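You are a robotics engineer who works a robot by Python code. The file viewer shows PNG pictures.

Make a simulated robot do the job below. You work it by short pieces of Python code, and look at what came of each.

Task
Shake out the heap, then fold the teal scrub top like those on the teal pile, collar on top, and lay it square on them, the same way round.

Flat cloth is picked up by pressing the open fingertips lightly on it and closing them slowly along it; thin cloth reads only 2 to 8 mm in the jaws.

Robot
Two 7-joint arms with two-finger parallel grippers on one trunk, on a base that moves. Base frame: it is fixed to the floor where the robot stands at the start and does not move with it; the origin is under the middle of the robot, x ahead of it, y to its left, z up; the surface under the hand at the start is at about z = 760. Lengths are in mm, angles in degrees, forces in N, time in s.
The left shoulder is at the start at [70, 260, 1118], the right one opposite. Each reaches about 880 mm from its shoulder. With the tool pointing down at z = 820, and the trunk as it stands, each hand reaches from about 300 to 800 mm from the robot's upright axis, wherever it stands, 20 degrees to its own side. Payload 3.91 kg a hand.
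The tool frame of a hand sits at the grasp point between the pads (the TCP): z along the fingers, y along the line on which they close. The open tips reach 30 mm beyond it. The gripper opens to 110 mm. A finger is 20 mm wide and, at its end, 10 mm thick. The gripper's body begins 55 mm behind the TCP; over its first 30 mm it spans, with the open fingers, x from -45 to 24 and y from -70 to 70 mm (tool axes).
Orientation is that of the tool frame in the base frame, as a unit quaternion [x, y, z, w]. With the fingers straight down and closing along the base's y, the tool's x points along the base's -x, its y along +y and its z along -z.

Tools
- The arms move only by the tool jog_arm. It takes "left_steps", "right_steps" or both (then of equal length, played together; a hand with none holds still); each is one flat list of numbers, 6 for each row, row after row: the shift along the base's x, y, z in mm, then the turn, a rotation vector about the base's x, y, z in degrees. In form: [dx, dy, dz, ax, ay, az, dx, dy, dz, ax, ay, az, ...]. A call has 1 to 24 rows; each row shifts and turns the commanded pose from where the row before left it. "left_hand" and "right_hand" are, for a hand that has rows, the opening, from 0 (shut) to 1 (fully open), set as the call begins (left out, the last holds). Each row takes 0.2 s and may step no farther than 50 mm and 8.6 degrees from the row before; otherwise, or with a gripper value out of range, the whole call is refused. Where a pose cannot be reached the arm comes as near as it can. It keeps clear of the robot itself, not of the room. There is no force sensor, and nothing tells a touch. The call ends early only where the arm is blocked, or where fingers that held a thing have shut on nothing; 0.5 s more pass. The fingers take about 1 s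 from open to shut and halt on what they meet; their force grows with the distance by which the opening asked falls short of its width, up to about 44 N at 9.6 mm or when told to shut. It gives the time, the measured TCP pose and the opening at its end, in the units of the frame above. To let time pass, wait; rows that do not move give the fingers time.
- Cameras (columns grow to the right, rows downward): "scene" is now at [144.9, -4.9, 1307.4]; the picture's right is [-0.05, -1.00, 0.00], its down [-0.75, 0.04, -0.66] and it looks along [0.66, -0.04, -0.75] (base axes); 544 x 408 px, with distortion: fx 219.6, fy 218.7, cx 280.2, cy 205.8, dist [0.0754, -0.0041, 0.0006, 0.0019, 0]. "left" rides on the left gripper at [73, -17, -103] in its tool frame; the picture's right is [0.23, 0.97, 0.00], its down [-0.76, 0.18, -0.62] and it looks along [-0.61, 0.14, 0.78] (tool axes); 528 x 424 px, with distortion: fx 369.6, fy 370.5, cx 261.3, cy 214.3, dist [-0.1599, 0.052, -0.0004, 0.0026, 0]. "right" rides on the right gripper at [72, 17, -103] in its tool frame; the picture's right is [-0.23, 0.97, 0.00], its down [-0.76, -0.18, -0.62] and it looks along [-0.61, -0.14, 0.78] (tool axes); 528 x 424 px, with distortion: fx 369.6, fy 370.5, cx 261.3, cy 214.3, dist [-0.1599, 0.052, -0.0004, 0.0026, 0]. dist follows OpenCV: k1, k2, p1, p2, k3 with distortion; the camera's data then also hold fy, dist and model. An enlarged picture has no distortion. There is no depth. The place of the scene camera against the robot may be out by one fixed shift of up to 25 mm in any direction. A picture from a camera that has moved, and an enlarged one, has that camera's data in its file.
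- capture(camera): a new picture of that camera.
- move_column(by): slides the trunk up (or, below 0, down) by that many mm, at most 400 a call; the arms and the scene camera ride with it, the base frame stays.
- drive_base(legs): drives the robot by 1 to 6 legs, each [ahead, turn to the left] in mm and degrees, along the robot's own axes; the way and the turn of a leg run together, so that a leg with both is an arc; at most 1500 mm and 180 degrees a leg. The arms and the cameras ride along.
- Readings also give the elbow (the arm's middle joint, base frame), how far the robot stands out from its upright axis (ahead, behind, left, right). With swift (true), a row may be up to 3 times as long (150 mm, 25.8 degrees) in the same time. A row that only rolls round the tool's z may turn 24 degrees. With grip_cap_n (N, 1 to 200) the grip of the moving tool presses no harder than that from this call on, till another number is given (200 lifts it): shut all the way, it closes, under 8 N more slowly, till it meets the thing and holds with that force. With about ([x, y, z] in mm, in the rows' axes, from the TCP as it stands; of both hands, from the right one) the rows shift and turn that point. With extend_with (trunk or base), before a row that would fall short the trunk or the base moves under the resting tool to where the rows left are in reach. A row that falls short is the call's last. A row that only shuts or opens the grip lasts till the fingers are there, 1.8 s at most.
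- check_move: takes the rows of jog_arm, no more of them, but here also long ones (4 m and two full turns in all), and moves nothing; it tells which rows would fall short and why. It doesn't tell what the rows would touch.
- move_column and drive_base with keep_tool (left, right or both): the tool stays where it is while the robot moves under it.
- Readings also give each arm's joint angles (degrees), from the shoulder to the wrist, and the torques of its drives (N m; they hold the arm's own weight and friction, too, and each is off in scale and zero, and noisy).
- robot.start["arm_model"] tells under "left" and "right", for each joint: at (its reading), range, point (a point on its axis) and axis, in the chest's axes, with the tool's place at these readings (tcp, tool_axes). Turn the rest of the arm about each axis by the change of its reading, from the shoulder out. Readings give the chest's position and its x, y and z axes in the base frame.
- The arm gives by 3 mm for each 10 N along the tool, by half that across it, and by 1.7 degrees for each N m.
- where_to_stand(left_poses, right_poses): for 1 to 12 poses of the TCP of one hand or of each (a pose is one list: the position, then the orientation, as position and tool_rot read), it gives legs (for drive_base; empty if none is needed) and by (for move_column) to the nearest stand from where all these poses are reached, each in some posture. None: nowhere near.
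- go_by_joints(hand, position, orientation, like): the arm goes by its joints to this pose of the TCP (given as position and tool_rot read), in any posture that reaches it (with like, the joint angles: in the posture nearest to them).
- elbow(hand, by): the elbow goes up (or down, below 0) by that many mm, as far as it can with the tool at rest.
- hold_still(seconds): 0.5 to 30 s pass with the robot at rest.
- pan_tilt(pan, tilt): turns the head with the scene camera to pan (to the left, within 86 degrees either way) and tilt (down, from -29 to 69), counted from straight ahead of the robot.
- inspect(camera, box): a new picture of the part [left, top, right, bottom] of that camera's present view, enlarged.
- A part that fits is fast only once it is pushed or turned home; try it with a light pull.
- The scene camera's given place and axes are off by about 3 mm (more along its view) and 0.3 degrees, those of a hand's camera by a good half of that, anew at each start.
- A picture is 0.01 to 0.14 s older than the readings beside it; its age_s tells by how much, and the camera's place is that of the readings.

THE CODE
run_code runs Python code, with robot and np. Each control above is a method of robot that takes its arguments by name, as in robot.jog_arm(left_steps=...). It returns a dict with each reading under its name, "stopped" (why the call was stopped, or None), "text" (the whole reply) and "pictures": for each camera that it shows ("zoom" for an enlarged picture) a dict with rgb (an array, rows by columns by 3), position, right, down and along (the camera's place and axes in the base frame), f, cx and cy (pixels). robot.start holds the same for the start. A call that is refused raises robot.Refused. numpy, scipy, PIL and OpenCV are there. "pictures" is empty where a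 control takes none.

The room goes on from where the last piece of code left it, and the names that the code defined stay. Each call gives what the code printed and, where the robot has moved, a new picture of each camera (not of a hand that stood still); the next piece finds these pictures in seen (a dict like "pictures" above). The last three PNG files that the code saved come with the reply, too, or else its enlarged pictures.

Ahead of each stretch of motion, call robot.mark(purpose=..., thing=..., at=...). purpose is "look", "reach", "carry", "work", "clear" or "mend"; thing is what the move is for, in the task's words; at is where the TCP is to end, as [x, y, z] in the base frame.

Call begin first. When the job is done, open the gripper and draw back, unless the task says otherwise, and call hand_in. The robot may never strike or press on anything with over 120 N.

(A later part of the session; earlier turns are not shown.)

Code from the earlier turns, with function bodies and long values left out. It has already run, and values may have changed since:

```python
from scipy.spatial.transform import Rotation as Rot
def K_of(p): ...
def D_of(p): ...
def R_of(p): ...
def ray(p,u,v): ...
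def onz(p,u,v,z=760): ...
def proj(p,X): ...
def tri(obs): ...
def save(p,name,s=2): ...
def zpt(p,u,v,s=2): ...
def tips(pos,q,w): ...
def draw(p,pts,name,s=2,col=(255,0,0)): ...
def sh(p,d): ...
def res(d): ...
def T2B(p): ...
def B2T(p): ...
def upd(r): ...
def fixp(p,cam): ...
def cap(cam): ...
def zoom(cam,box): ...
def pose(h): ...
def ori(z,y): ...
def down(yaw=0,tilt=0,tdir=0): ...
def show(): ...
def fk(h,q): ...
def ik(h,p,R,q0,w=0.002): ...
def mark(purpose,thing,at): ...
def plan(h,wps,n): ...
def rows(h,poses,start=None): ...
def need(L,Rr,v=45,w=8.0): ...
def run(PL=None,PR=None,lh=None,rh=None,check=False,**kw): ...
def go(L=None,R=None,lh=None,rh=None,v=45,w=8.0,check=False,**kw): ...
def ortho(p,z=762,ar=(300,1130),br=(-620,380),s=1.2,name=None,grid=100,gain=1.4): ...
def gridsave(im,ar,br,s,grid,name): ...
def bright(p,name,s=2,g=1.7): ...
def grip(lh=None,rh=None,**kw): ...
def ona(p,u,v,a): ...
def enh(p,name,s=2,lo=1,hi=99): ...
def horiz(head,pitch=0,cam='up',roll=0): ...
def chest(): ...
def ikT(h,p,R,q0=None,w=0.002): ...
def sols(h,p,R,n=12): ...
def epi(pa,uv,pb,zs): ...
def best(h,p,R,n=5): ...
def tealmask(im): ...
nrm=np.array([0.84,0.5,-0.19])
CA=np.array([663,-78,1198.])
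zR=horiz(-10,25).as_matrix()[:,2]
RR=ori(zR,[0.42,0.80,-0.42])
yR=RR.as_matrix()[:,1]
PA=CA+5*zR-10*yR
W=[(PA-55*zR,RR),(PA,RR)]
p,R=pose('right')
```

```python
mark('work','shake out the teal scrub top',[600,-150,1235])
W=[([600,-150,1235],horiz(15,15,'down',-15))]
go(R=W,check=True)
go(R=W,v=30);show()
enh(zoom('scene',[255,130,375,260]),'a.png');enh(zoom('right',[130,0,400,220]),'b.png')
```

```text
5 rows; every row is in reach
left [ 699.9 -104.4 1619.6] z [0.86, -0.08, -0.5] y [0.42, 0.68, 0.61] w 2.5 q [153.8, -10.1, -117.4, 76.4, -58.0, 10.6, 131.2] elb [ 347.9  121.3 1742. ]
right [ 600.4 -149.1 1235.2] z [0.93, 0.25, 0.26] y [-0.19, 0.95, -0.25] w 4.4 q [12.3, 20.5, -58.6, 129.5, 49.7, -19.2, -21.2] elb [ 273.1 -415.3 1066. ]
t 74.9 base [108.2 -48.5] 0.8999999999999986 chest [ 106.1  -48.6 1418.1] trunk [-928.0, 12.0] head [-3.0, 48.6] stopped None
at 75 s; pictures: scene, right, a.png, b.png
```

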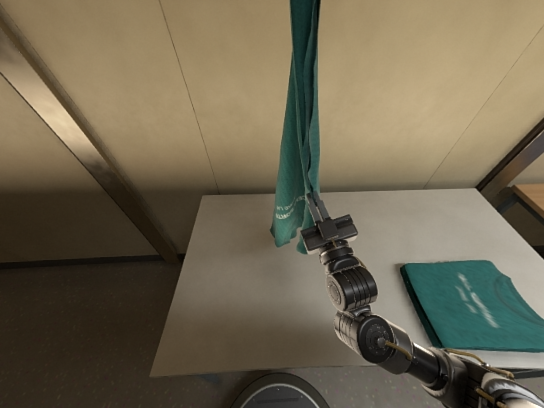

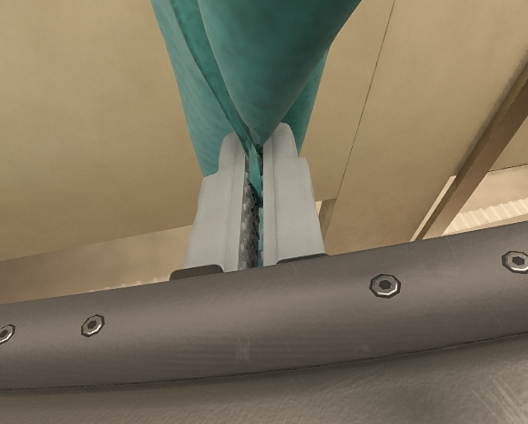

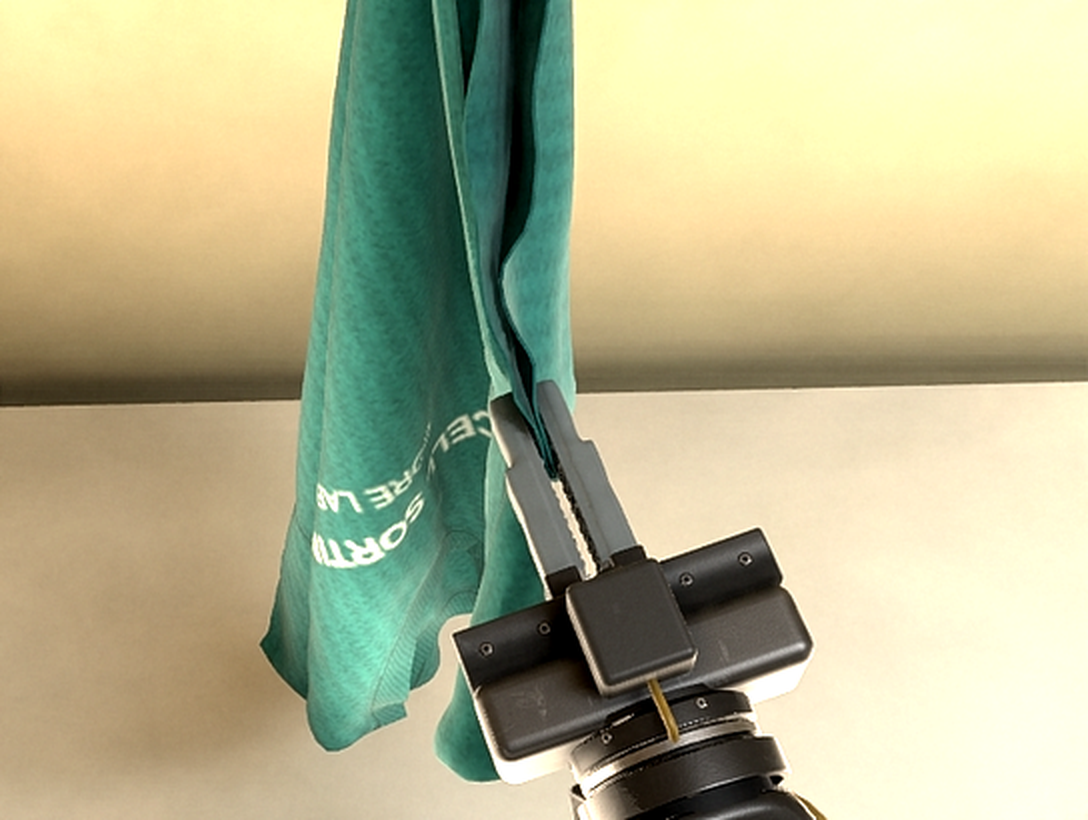

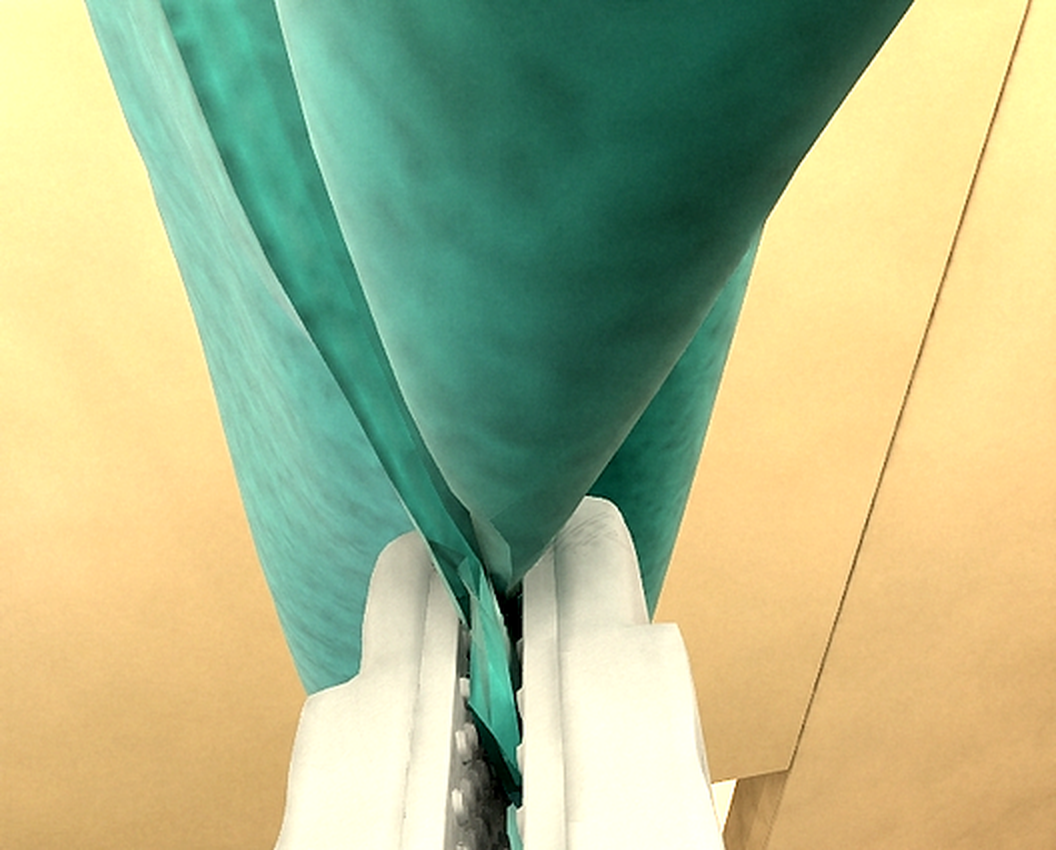

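```python
PF=np.array([669,-89,1208.])-16*zR
mark('mend','second hem corner of the teal scrub top',PF)
go(R=[(PF,RR)],v=25);upd(robot.hold_still(seconds=0.8))
grip(rh=0.27);upd(robot.hold_still(seconds=0.6));show()
enh(zoom('scene',[255,150,355,225]),'a.png');enh(zoom('right',[130,40,400,260]),'b.png')
```

```text
left [ 699.4 -104.8 1619.8] z [0.86, -0.08, -0.5] y [0.42, 0.68, 0.61] w 2.5 q [153.8, -10.1, -117.4, 76.4, -58.0, 10.6, 131.2] elb [ 347.9  121.3 1742. ]
right [ 654.3  -88.1 1201.4] z [0.89, -0.16, 0.43] y [0.36, 0.82, -0.45] w 29.4 q [14.5, -5.6, -56.0, 94.6, 63.9, 9.9, -42.6] elb [ 289. -244. 1060.]
t 80.6 base [108.2 -48.5] 0.8999999999999986 chest [ 105.7  -49.1 1418.1] trunk [-928.0, 12.0] head [-3.0, 48.6] stopped None
at 81 s; pictures: scene, right, a.png, b.png
```

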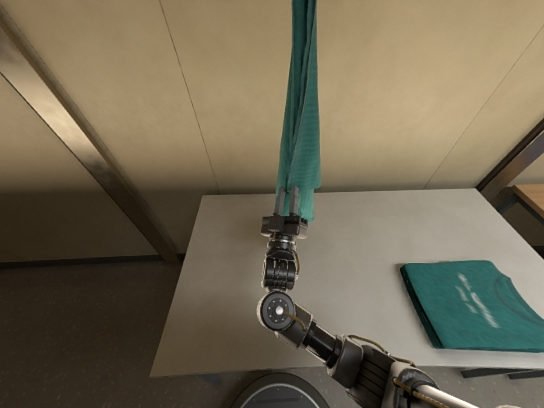

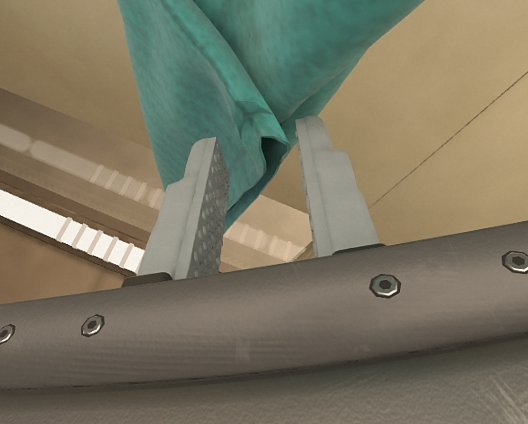

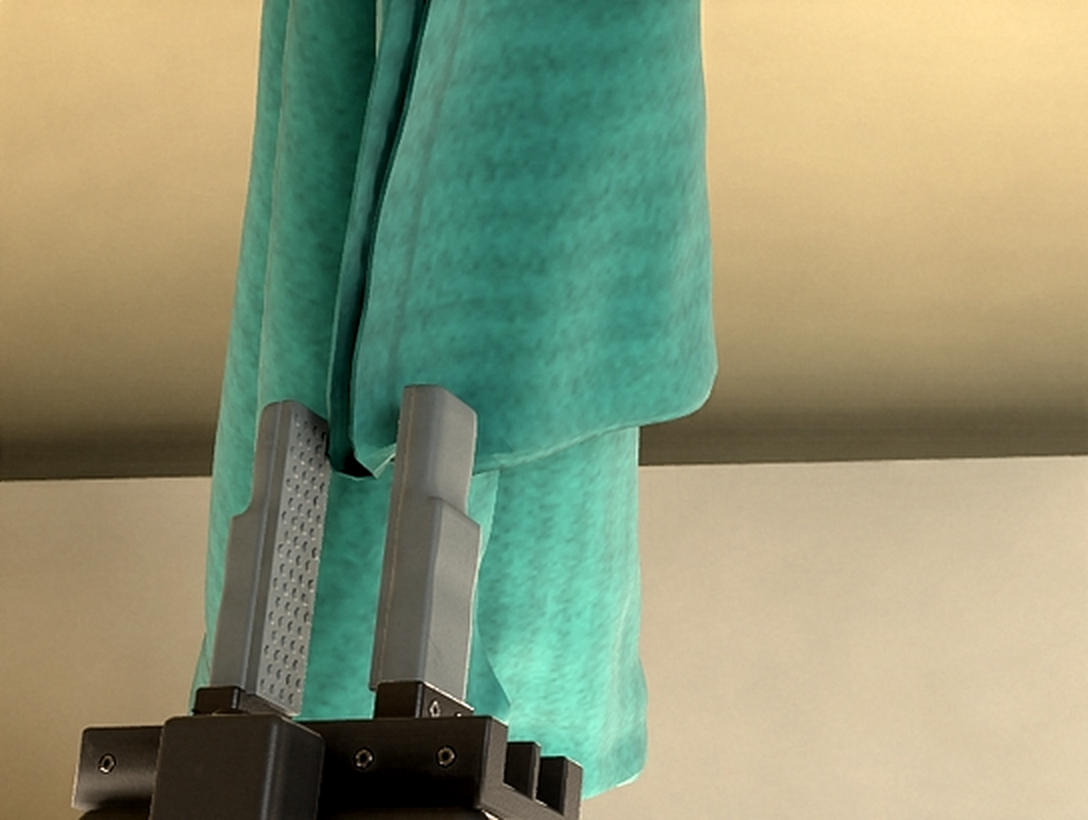

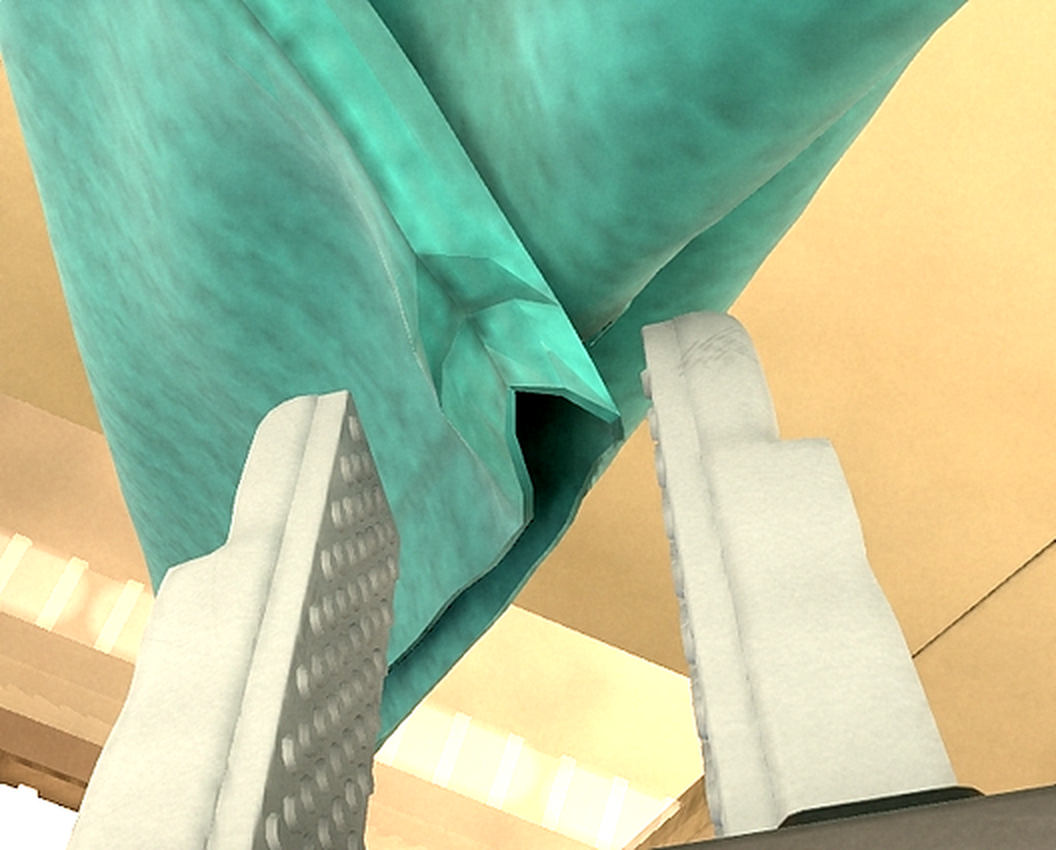

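```python
h12=zoom('scene',[255,150,355,225]);r5=zoom('right',[130,40,400,260])
p,R=pose('right')
def totool(X,h='right'): p,R=pose(h);return R.inv().apply(np.array(X)-p)
for A,B in(((373,476),(513,390)),((333,463),(621,420)),((400,452),(470,320))):
    X,e=tri([zpt(h12,*A),zpt(r5,*B)]);print(X,e,totool(X))
T=tips(p,R.as_quat(),33.4);print(proj(r5,T)*2);print(proj(h12,T)*2)
enh(zoom('scene',[262,165,322,215]),'a.png')
```

```text
[ 673.4  -93.1 1194.5] [3.501330718170511, 3.5013307181705104] [13.6  5.9 14.8]
[ 676.7  -82.8 1196.4] [2.920978561459468, 2.920978561459469] [ 7.2 14.7 17. ]
[ 680.2  -99.9 1195.6] [3.1045927851315627, 3.10459278513155] [18.4  2.3 22.4]
[[398.7 560.4]
 [317.  576.5]
 [346.7 409.1]
 [258.8 428.1]
 [682.7 504.2]
 [771.2 486.7]
 [653.3 343.1]
 [749.1 322.5]]
[[424.5 373.2]
 [461.4 368.6]
 [465.4 403.6]
 [501.7 399.4]
 [306.3 387.9]
 [272.3 392.1]
 [349.  416.9]
 [315.6 420.8]]
at 82 s; pictures: a.png
```

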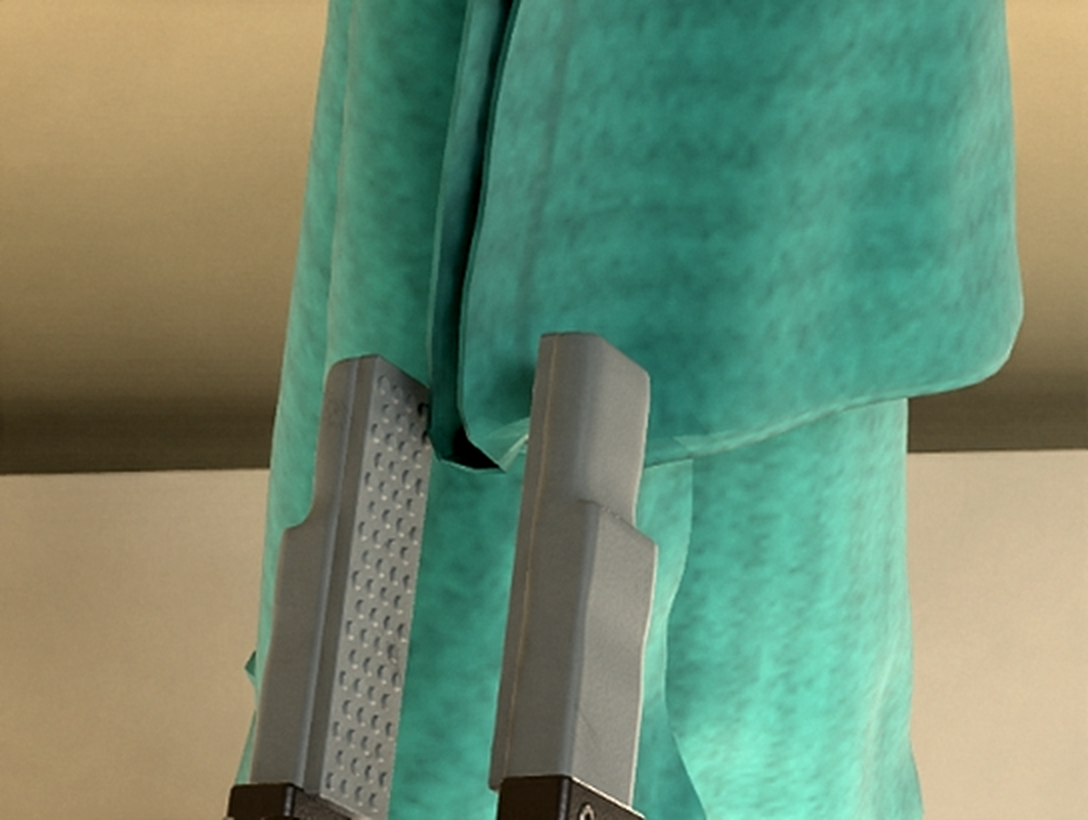

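```python
p,R=pose('right');PF=p+R.apply([7,-13,20])
go(R=[(PF,R)],v=10);show()
enh(zoom('scene',[262,165,322,215]),'a.png');enh(zoom('right',[130,40,400,260]),'b.png')
```

```text
left [ 699.5 -104.9 1619.7] z [0.86, -0.08, -0.5] y [0.42, 0.68, 0.61] w 2.5 q [153.8, -10.1, -117.4, 76.4, -58.0, 10.6, 131.2] elb [ 347.9  121.3 1742. ]
right [ 669.1 -105.7 1210. ] z [0.89, -0.15, 0.43] y [0.36, 0.82, -0.45] w 29.4 q [16.0, -3.7, -54.3, 96.0, 62.6, 7.4, -42.1] elb [ 299.6 -256.7 1062. ]
t 83.1 base [108.2 -48.5] 0.8999999999999986 chest [ 105.7  -49.2 1418.1] trunk [-928.0, 12.0] head [-3.0, 48.6] stopped None
at 84 s; pictures: scene, right, a.png, b.png
```

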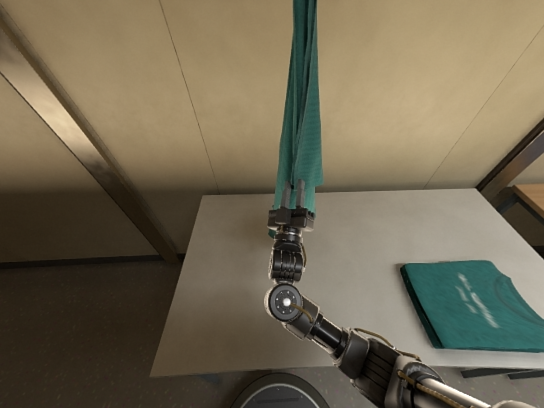

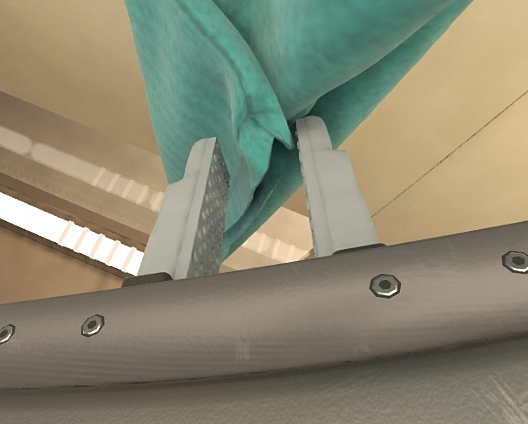

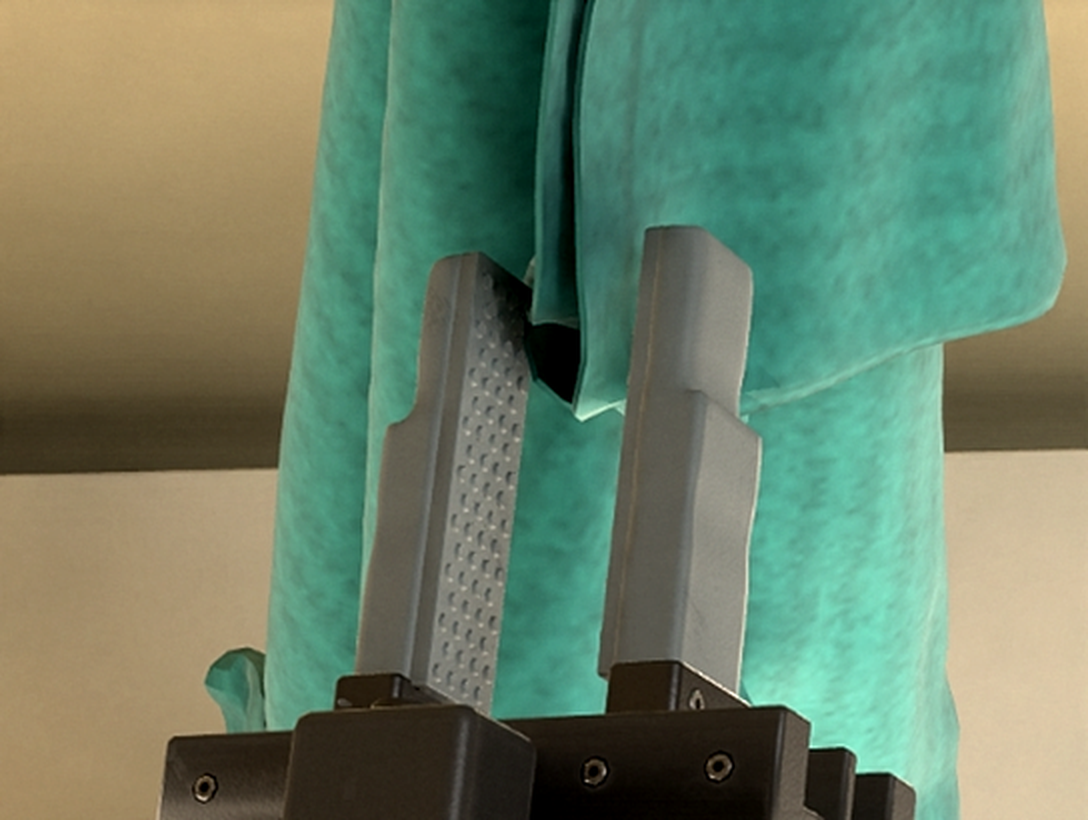

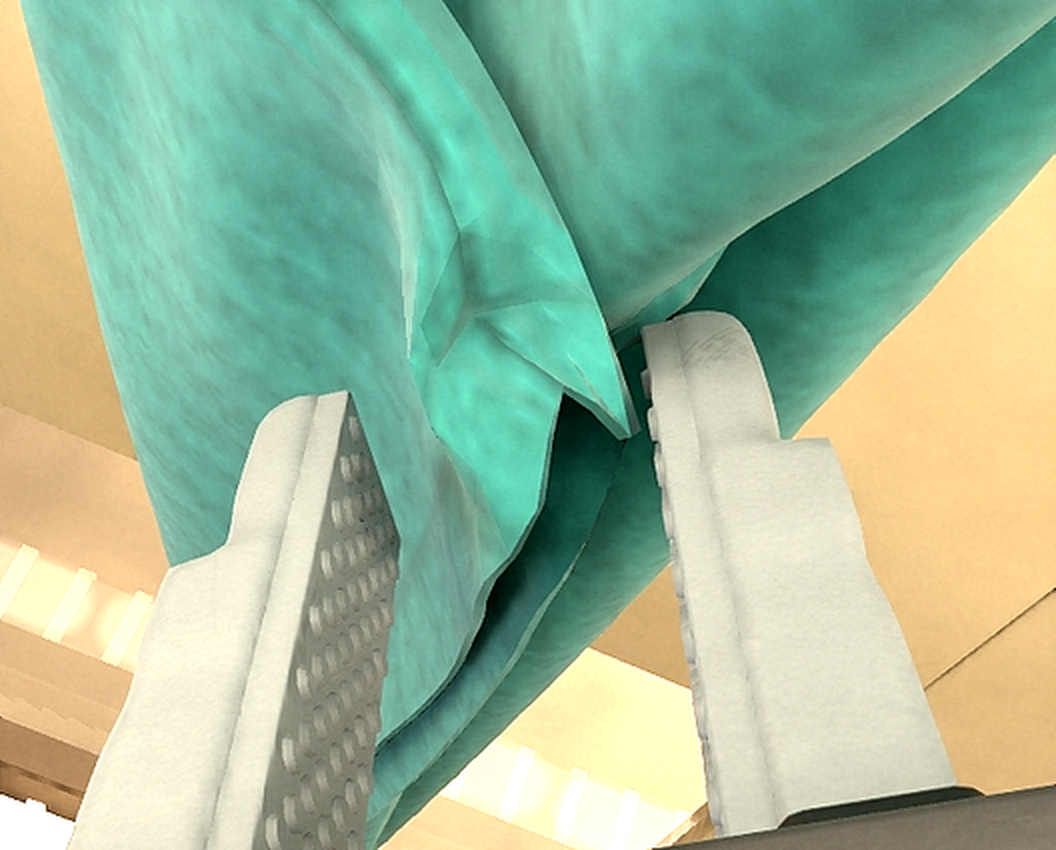

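```python
h12=zoom('scene',[262,165,322,215]);r5=zoom('right',[130,40,400,260])
for A,B in(((579,418),(562,392)),((533,378),(635,435)),((530,265),(725,248))):
    X,e=tri([zpt(h12,*A),zpt(r5,*B)]);print(X,e,totool(X))
for uv in [(580,300),(585,150),(533,300),(540,100)]:
    print(uv,[e[1:] for e in epi(h12,uv,r5,(670,680,690,700,710))])
p,R=pose('right')
for d in (-12,-18,-24):
    R2=Rot.from_euler('z',d,degrees=True)*R;tip=p+R.apply([0,0,25])
    go(R=[(tip-R2.apply([0,0,25])+[0,0,10],R2),(tip-R2.apply([0,0,10])+[0,0,10],R2)],check=True)
```

```text
[ 683.8 -107.1 1195.7] [2.7734585421974587, 2.773458542197443] [16.1 10.6  7.2]
[ 687.6  -99.1 1201.8] [2.448091706410175, 2.448091706410164] [ 7.9 15.7 11.9]
[ 715.1  -98.5 1201.7] [0.2968176755392119, 0.296817675539188] [15.2 26.1 36.3]
(580, 300) [([670.0, -102.0, 1235.0], [494.0, 724.0]), ([680.0, -103.0, 1226.0], [532.0, 608.0]), ([690.0, -104.0, 1217.0], [572.0, 486.0]), ([700.0, -105.0, 1207.0], [614.0, 358.0]), ([710.0, -107.0, 1198.0], [658.0, 224.0])]
(585, 150) [([670.0, -101.0, 1266.0], [441.0, 816.0]), ([680.0, -102.0, 1257.0], [470.0, 722.0]), ([690.0, -103.0, 1249.0], [501.0, 625.0]), ([700.0, -105.0, 1240.0], [533.0, 524.0]), ([710.0, -106.0, 1231.0], [567.0, 420.0])]
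(533, 300) [([670.0, -94.0, 1235.0], [555.0, 750.0]), ([680.0, -95.0, 1226.0], [596.0, 636.0]), ([690.0, -96.0, 1217.0], [638.0, 516.0]), ([700.0, -97.0, 1208.0], [683.0, 391.0]), ([710.0, -98.0, 1198.0], [731.0, 259.0])]
(540, 100) [([670.0, -94.0, 1275.0], [474.0, 858.0]), ([680.0, -95.0, 1267.0], [503.0, 771.0]), ([690.0, -96.0, 1259.0], [534.0, 681.0]), ([700.0, -97.0, 1251.0], [565.0, 588.0]), ([710.0, -98.0, 1242.0], [598.0, 493.0])]
3 rows; right hand would fall short: row 2 (row 2: the arm would meet the robot's body; short by 3.0 mm and 3.0 degrees; the last pose is in reach with the trunk moved by -100.0 mm; with extend_with the robot looks for a place from which the rows are in reach)
4 rows; right hand would fall short: row 2, 3 (row 2: the arm would meet the robot's body; short by 2.0 mm and 3.0 degrees; no clear posture reaches the last pose from here; it does with the base -100.0 mm ahead and 0.0 to the left and the trunk moved by -300.0; it does with the tool turned by [-6.0, -4.0, 13.0] degrees about the base axes; with extend_with the robot looks for a place from which the rows are in reach)
5 rows; right hand would fall short: row 2, 3, 4 (row 2: the arm would meet the robot's body; short by 2.0 mm and 3.0 degrees; no clear posture reaches the last pose from here; it does with the base -100.0 mm ahead and 0.0 to the left and the trunk moved by -300.0; it does with the tool turned by [-9.0, 17.0, 24.0] degrees about the base axes; with extend_with the robot looks for a place from which the rows are in reach)
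at 85 s; pictures: scene, 152_zoom.png, 153_zoom.png
```

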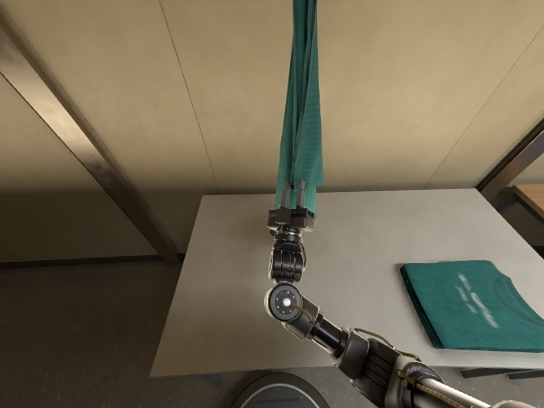

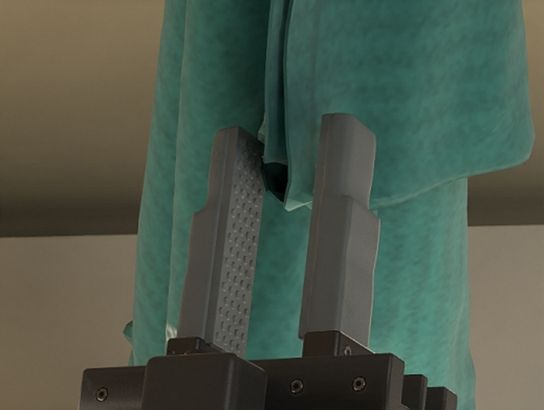

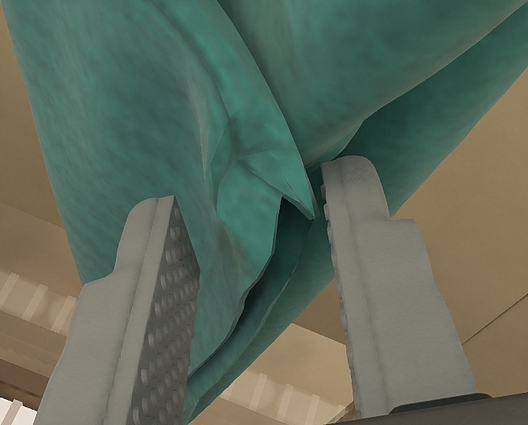

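```python
RR=horiz(-12,25,'down',-3);print(RR.as_matrix().round(2).tolist())
W=[([667,-96,1216],RR)]
go(R=W,check=True)
go(R=W,rh=0.5,w=6);upd(robot.hold_still(seconds=1.0));show()
h12=zoom('scene',[262,160,332,215]);r5=zoom('right',[130,40,400,260]);enh(h12,'a.png');enh(r5,'b.png')
```

```text
[[0.4, 0.23, 0.89], [-0.14, 0.97, -0.19], [-0.91, -0.05, 0.42]]
4 rows; every row is in reach
left [ 699.4 -104.8 1619.8] z [0.86, -0.08, -0.5] y [0.42, 0.68, 0.61] w 2.5 q [153.8, -10.1, -117.4, 76.3, -58.0, 10.6, 131.1] elb [ 347.9  121.3 1742. ]
right [ 667.   -95.8 1216.5] z [0.89, -0.19, 0.42] y [0.24, 0.97, -0.05] w 55.4 q [16.3, -6.7, -54.2, 94.9, 64.3, 8.3, -17.8] elb [ 300. -237. 1065.]
t 87.4 base [108.2 -48.5] 0.8999999999999986 chest [ 105.7  -49.1 1417.8] trunk [-928.0, 12.0] head [-3.0, 48.6] stopped None
at 88 s; pictures: scene, right, a.png, b.png
```

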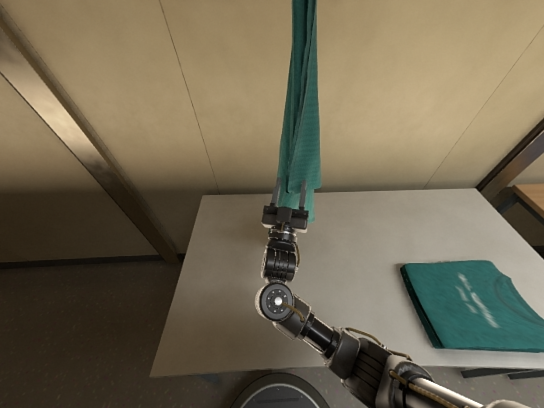

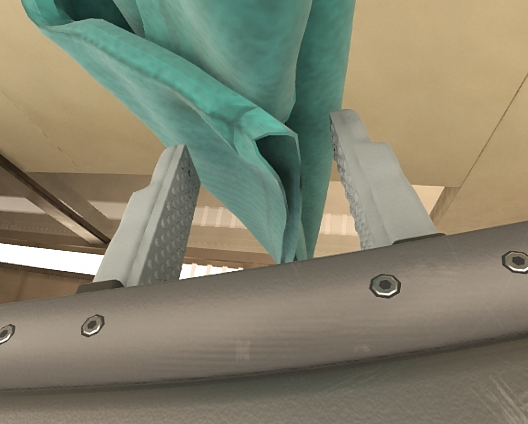

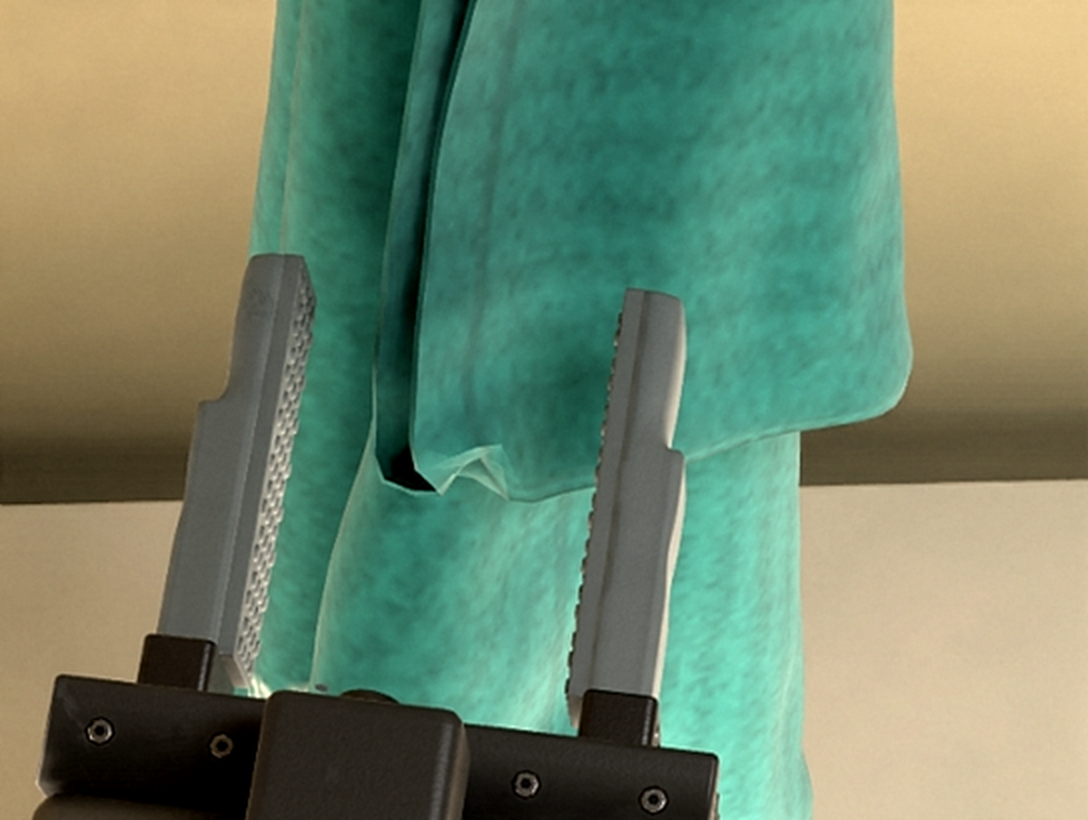

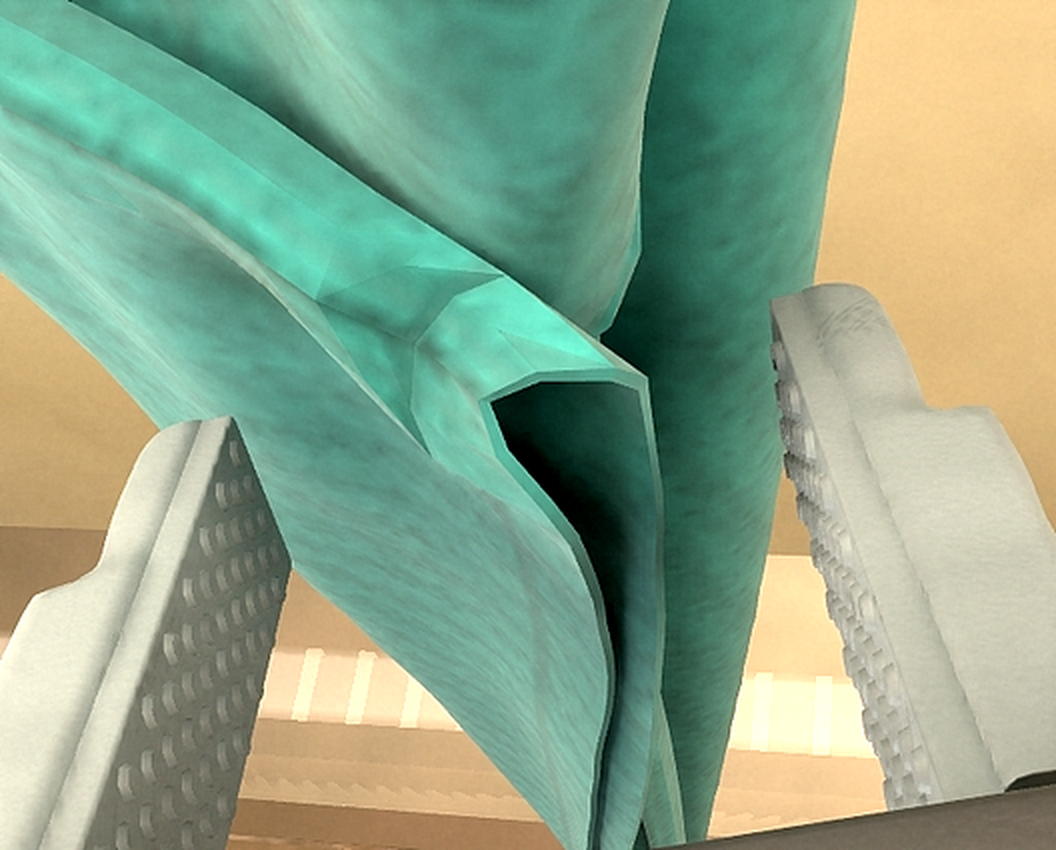

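```python
for A,B in(((438,490),(483,402)),((385,480),(648,378)),((375,410),(642,245))):
    X,e=tri([zpt(h12,*A),zpt(r5,*B)]);print(X,e,totool(X))
for uv in [(412,400),(418,300),(375,370),(385,260)]:
    print(uv,[(totool(e[1]).round().tolist(),e[2]) for e in epi(h12,uv,r5,(660,670,680,690))])
```

```text
[ 675.1  -94.1 1194.2] [2.2427157086830465, 2.2427157086830545] [23.2  4.6 -2.5]
[ 678.   -82.8 1195. ] [0.4572342941503674, 0.45723429415042527] [22.1 16.2 -1.8]
[ 694.   -83.5 1197. ] [2.063059673872648, 2.0630596738726226] [26.7 19.2 13.3]
(412, 400) [([-18.0, 8.0, -2.0], [639.0, 759.0]), ([-6.0, 10.0, 3.0], [632.0, 625.0]), ([7.0, 12.0, 8.0], [625.0, 482.0]), ([20.0, 14.0, 13.0], [617.0, 329.0])]
(418, 300) [([-39.0, 6.0, 8.0], [651.0, 834.0]), ([-27.0, 9.0, 13.0], [646.0, 722.0]), ([-15.0, 11.0, 18.0], [641.0, 605.0]), ([-2.0, 12.0, 24.0], [635.0, 481.0])]
(375, 370) [([-26.0, 14.0, -0.0], [706.0, 790.0]), ([-13.0, 16.0, 5.0], [704.0, 662.0]), ([-1.0, 18.0, 10.0], [701.0, 527.0]), ([12.0, 20.0, 15.0], [698.0, 384.0])]
(385, 260) [([-48.0, 11.0, 11.0], [703.0, 863.0]), ([-36.0, 13.0, 16.0], [701.0, 757.0]), ([-24.0, 16.0, 21.0], [699.0, 646.0]), ([-11.0, 18.0, 26.0], [696.0, 531.0])]
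at 88 s; pictures: none, as the robot has not moved
```

```python
p,R=pose('right');PF=p+R.apply([6,-3,7])
run(PR=[(PF,R)]*6,rh=0);show()
enh(zoom('scene',[262,160,332,215]),'a.png');enh(zoom('right',[130,40,400,260]),'b.png')
```

```text
left [ 699.4 -104.7 1619.8] z [0.86, -0.08, -0.5] y [0.42, 0.68, 0.61] w 2.5 q [153.8, -10.1, -117.4, 76.3, -58.0, 10.6, 131.1] elb [ 347.9  121.3 1742. ]
right [ 674.6 -100.5 1214.2] z [0.89, -0.19, 0.42] y [0.23, 0.97, -0.05] w 4.4 q [16.8, -6.0, -53.4, 94.2, 63.4, 7.8, -16.5] elb [ 304.1 -242.2 1065. ]
t 91.9 base [108.2 -48.5] 0.8999999999999986 chest [ 105.6  -48.9 1417.8] trunk [-928.0, 12.0] head [-3.0, 48.6] stopped None
at 92 s; pictures: scene, right, a.png, b.png
```

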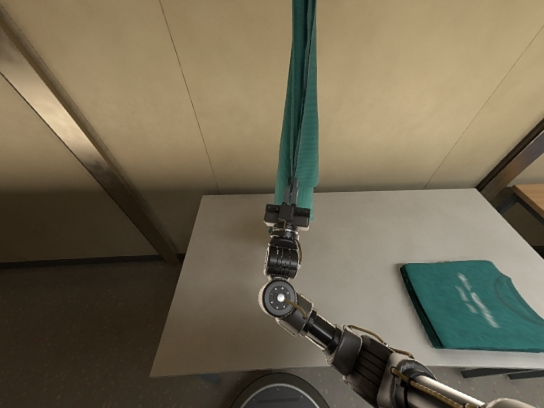

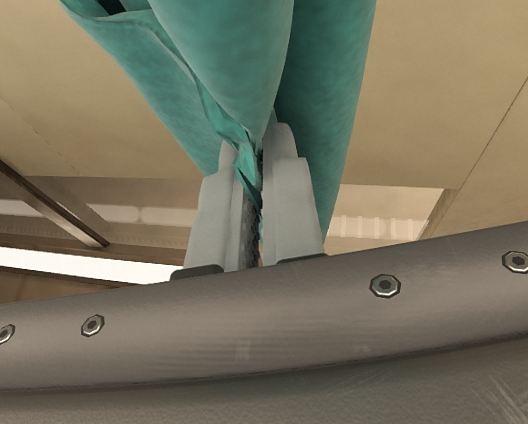

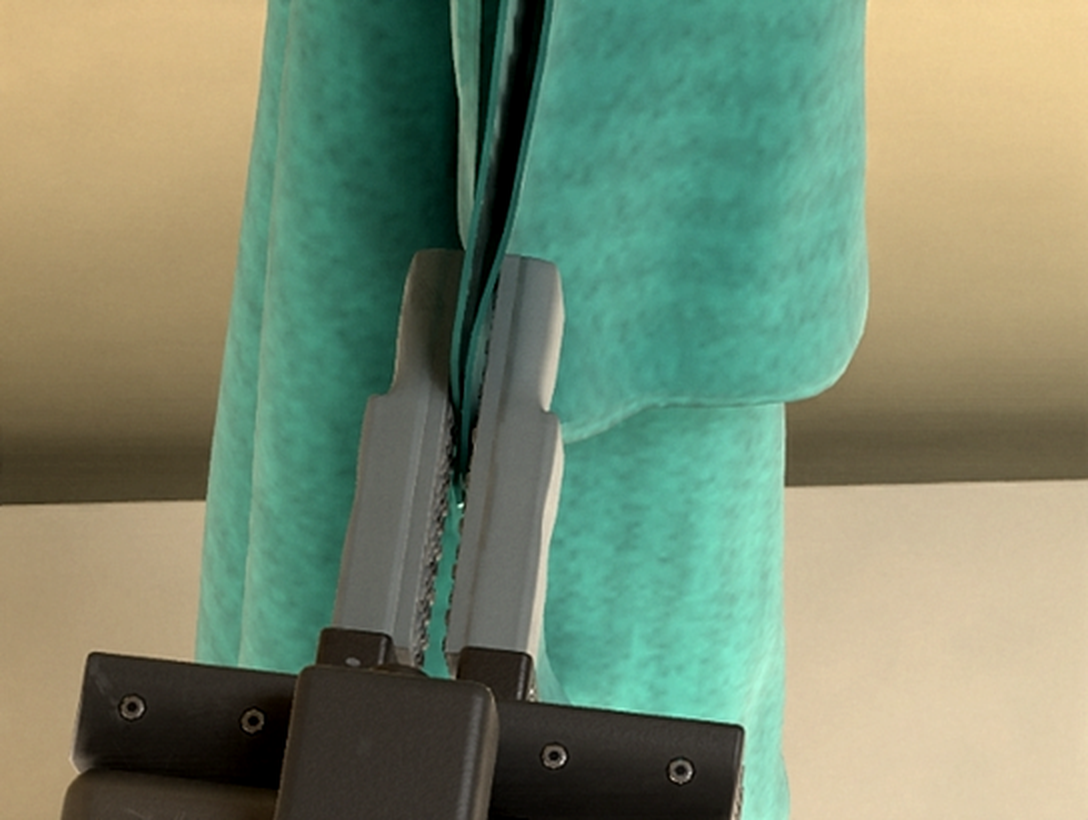

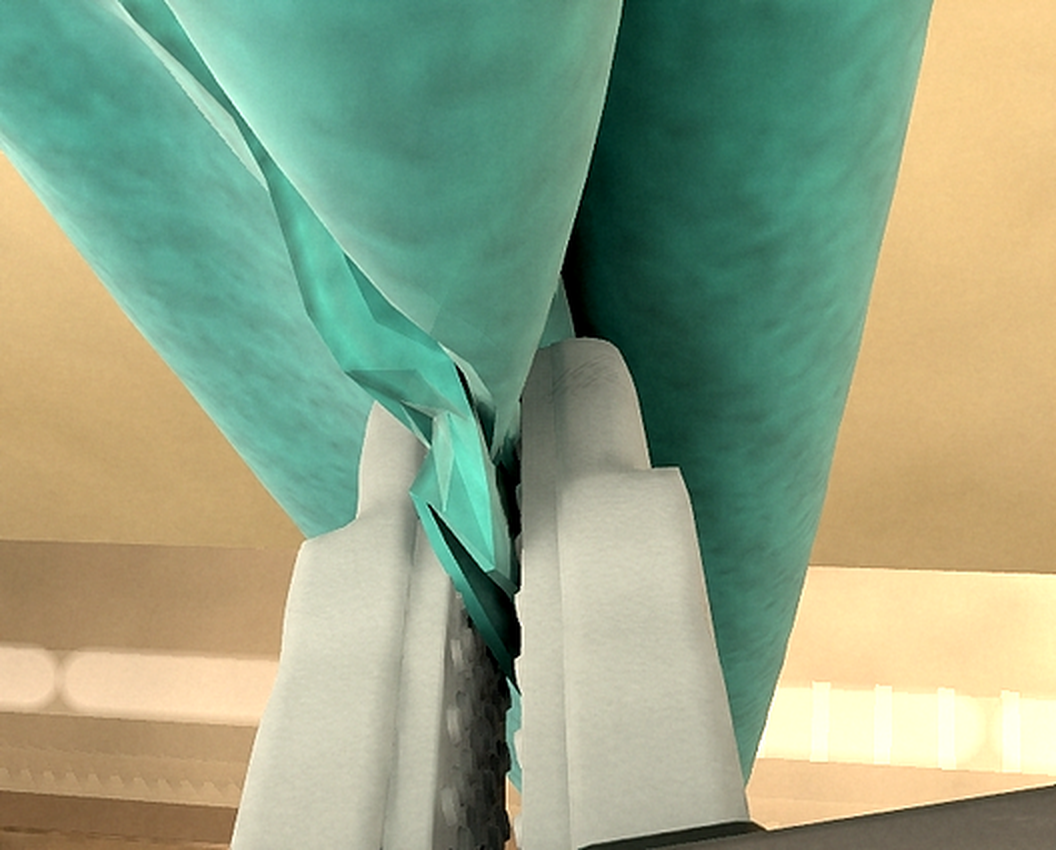

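```python
RR=horiz(-12,42,'down',-8);M=RR.as_matrix();print(M.round(2).tolist())
CA=np.array([675,-87,1194.]);PF=CA-RR.apply([6,6,14])
mark('mend','second hem corner of the teal scrub top',PF)
go(R=[(PF,RR)],check=True)
print(PF)
```

```text
[[0.62, 0.3, 0.73], [-0.27, 0.95, -0.15], [-0.74, -0.1, 0.67]]
3 rows; every row is in reach
[ 659.3  -88.9 1189.7]
at 93 s; pictures: scene
```

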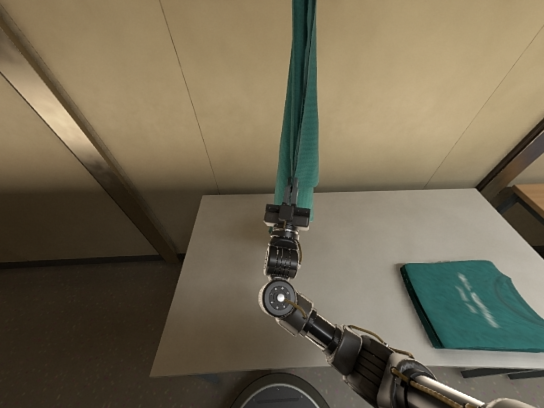

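```python
grip(rh=0.36);go(R=[(PF,RR)],v=12,w=6);upd(robot.hold_still(seconds=1.0));show()
h12=zoom('scene',[262,165,332,220]);r5=zoom('right',[130,20,400,240]);enh(h12,'a.png');enh(r5,'b.png')
```

```text
left [ 699.3 -104.9 1619.8] z [0.86, -0.08, -0.5] y [0.42, 0.68, 0.61] w 2.5 q [153.8, -10.1, -117.4, 76.4, -58.0, 10.5, 131.2] elb [ 347.9  121.3 1742. ]
right [ 658.9  -88.6 1189.7] z [0.73, -0.16, 0.67] y [0.3, 0.95, -0.1] w 39.5 q [20.6, -6.7, -59.7, 73.7, 74.8, 28.0, -2.9] elb [ 323.6 -235.9 1075. ]
t 96.0 base [108.2 -48.5] 0.8999999999999986 chest [ 105.5  -49.1 1418.3] trunk [-928.0, 12.0] head [-3.0, 48.6] stopped None
at 96 s; pictures: scene, right, a.png, b.png
```

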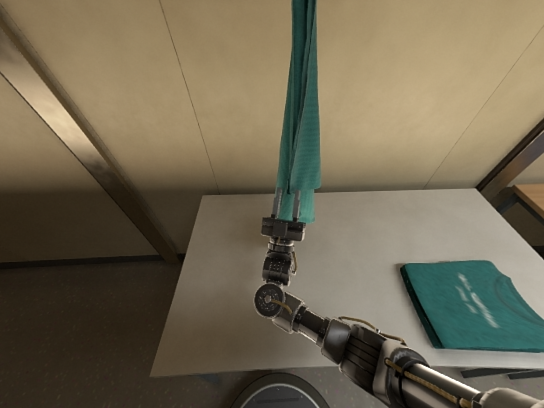

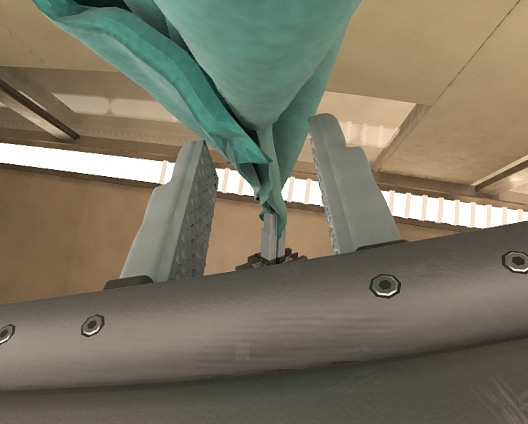

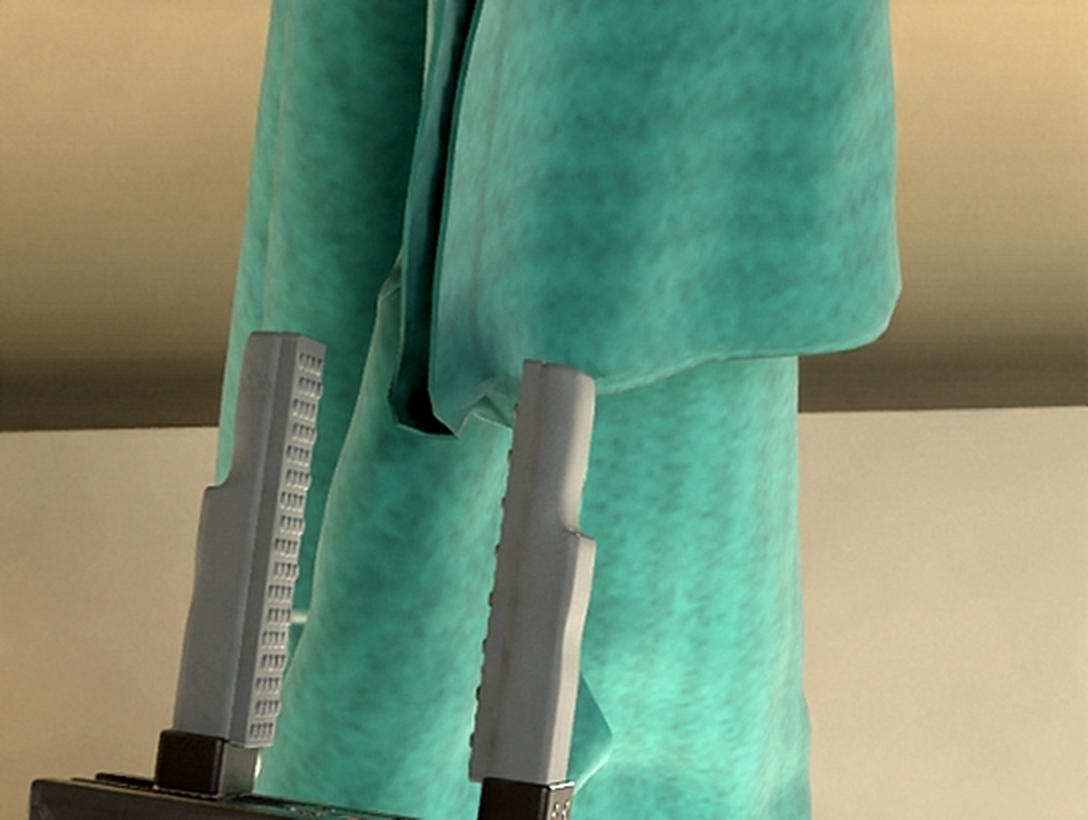

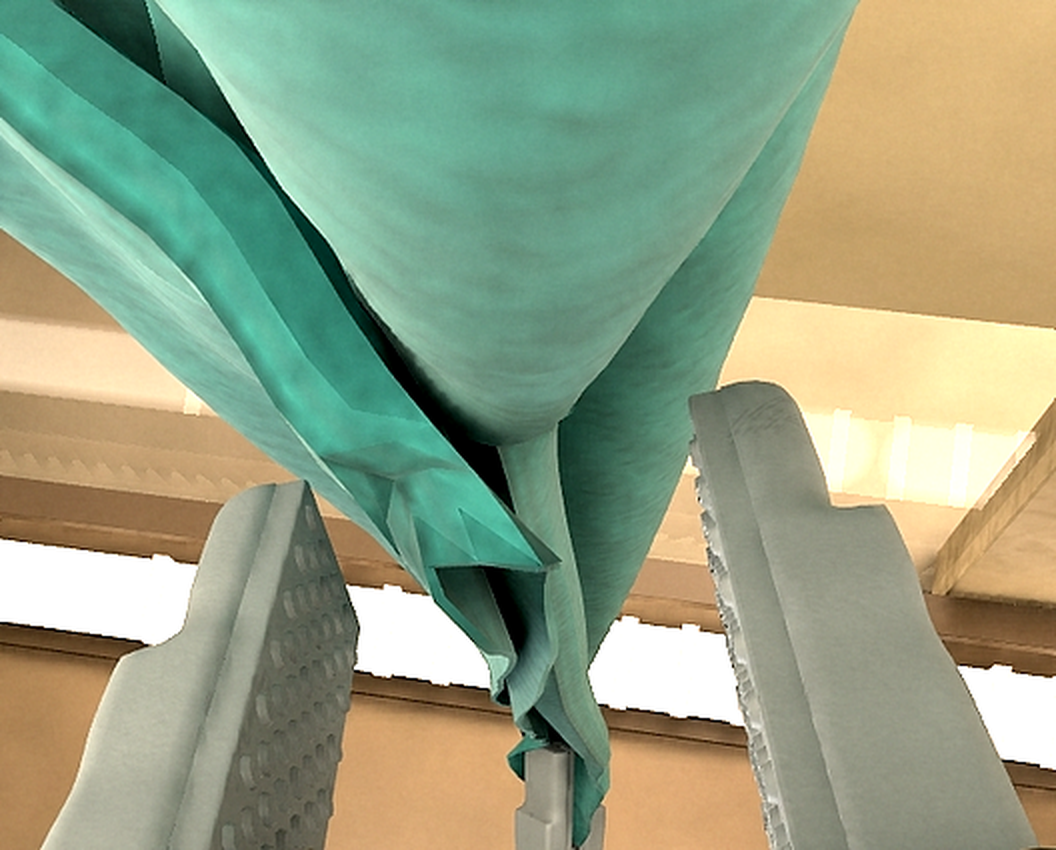

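```python
for A,B in(((457,436),(428,568)),((392,422),(558,562)),((382,293),(568,412))):
    X,e=tri([zpt(h12,*A),zpt(r5,*B)]);print(X,e,totool(X))
for uv in [(428,380),(433,290),(400,350),(403,290)]:
    print(uv,[(totool(e[1]).round().tolist(),e[2]) for e in epi(h12,uv,r5,(660,667,674,681))])
p,R=pose('right')
for zz in (20,30,40):print(zz,proj(r5,[p+R.apply([10,yy,zz]) for yy in (0,10,20)])*2)
```

```text
[ 671.6  -97.5 1193. ] [2.3757339998461076, 2.3757339998460787] [ 7.8 -5.  12.8]
[ 674.2  -85.4 1194.9] [1.9694741255766126, 1.9694741255765995] [ 4.8  7.1 14.1]
[ 695.4  -86.2 1206.9] [3.6413413913183286, 3.641341391318309] [ 9.1 11.4 37.7]
(428, 380) [([-22.0, -2.0, 21.0], [540.0, 741.0]), ([-12.0, -0.0, 21.0], [540.0, 668.0]), ([-2.0, 1.0, 22.0], [540.0, 590.0]), ([7.0, 4.0, 23.0], [541.0, 506.0])]
(433, 290) [([-37.0, -4.0, 35.0], [546.0, 769.0]), ([-28.0, -3.0, 35.0], [547.0, 707.0]), ([-19.0, -1.0, 37.0], [548.0, 641.0]), ([-9.0, 2.0, 37.0], [548.0, 570.0])]
(400, 350) [([-28.0, 2.0, 25.0], [584.0, 757.0]), ([-19.0, 4.0, 25.0], [586.0, 689.0]), ([-10.0, 6.0, 26.0], [589.0, 616.0]), ([-0.0, 8.0, 27.0], [592.0, 536.0])]
(403, 290) [([-39.0, 0.0, 34.0], [585.0, 775.0]), ([-30.0, 2.0, 35.0], [587.0, 713.0]), ([-20.0, 4.0, 36.0], [590.0, 647.0]), ([-11.0, 7.0, 37.0], [592.0, 576.0])]
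20 [[496.6 501.8]
 [593.6 481.6]
 [692.6 461. ]]
30 [[497.9 457.3]
 [589.5 437.8]
 [683.  417.8]]
40 [[499.  417.3]
 [585.9 398.4]
 [674.5 379.1]]
at 96 s; pictures: none, as the robot has not moved
```

```python
p,R=pose('right');PF=p+R.apply([-3,-13,5])
run(PR=[(p+R.apply([-2,-7,3]),R),(PF,R),(PF,R)],rh=0.17);show()
h12=zoom('scene',[262,165,332,220]);r5=zoom('right',[130,20,400,240]);enh(h12,'a.png');enh(r5,'b.png')
```

```text
left [ 699.5 -104.4 1619.8] z [0.86, -0.08, -0.5] y [0.42, 0.68, 0.61] w 2.5 q [153.8, -10.1, -117.4, 76.4, -58.0, 10.6, 131.2] elb [ 347.9  121.3 1742. ]
right [ 656.9 -100.5 1196.2] z [0.73, -0.16, 0.66] y [0.3, 0.95, -0.1] w 18.5 q [19.0, -4.8, -57.7, 78.8, 71.3, 28.0, -6.1] elb [ 315.9 -247.7 1069. ]
t 97.8 base [108.2 -48.5] 0.8999999999999986 chest [ 105.7  -48.6 1418.1] trunk [-928.0, 12.0] head [-3.0, 48.6] stopped None
at 98 s; pictures: scene, right, a.png, b.png
```

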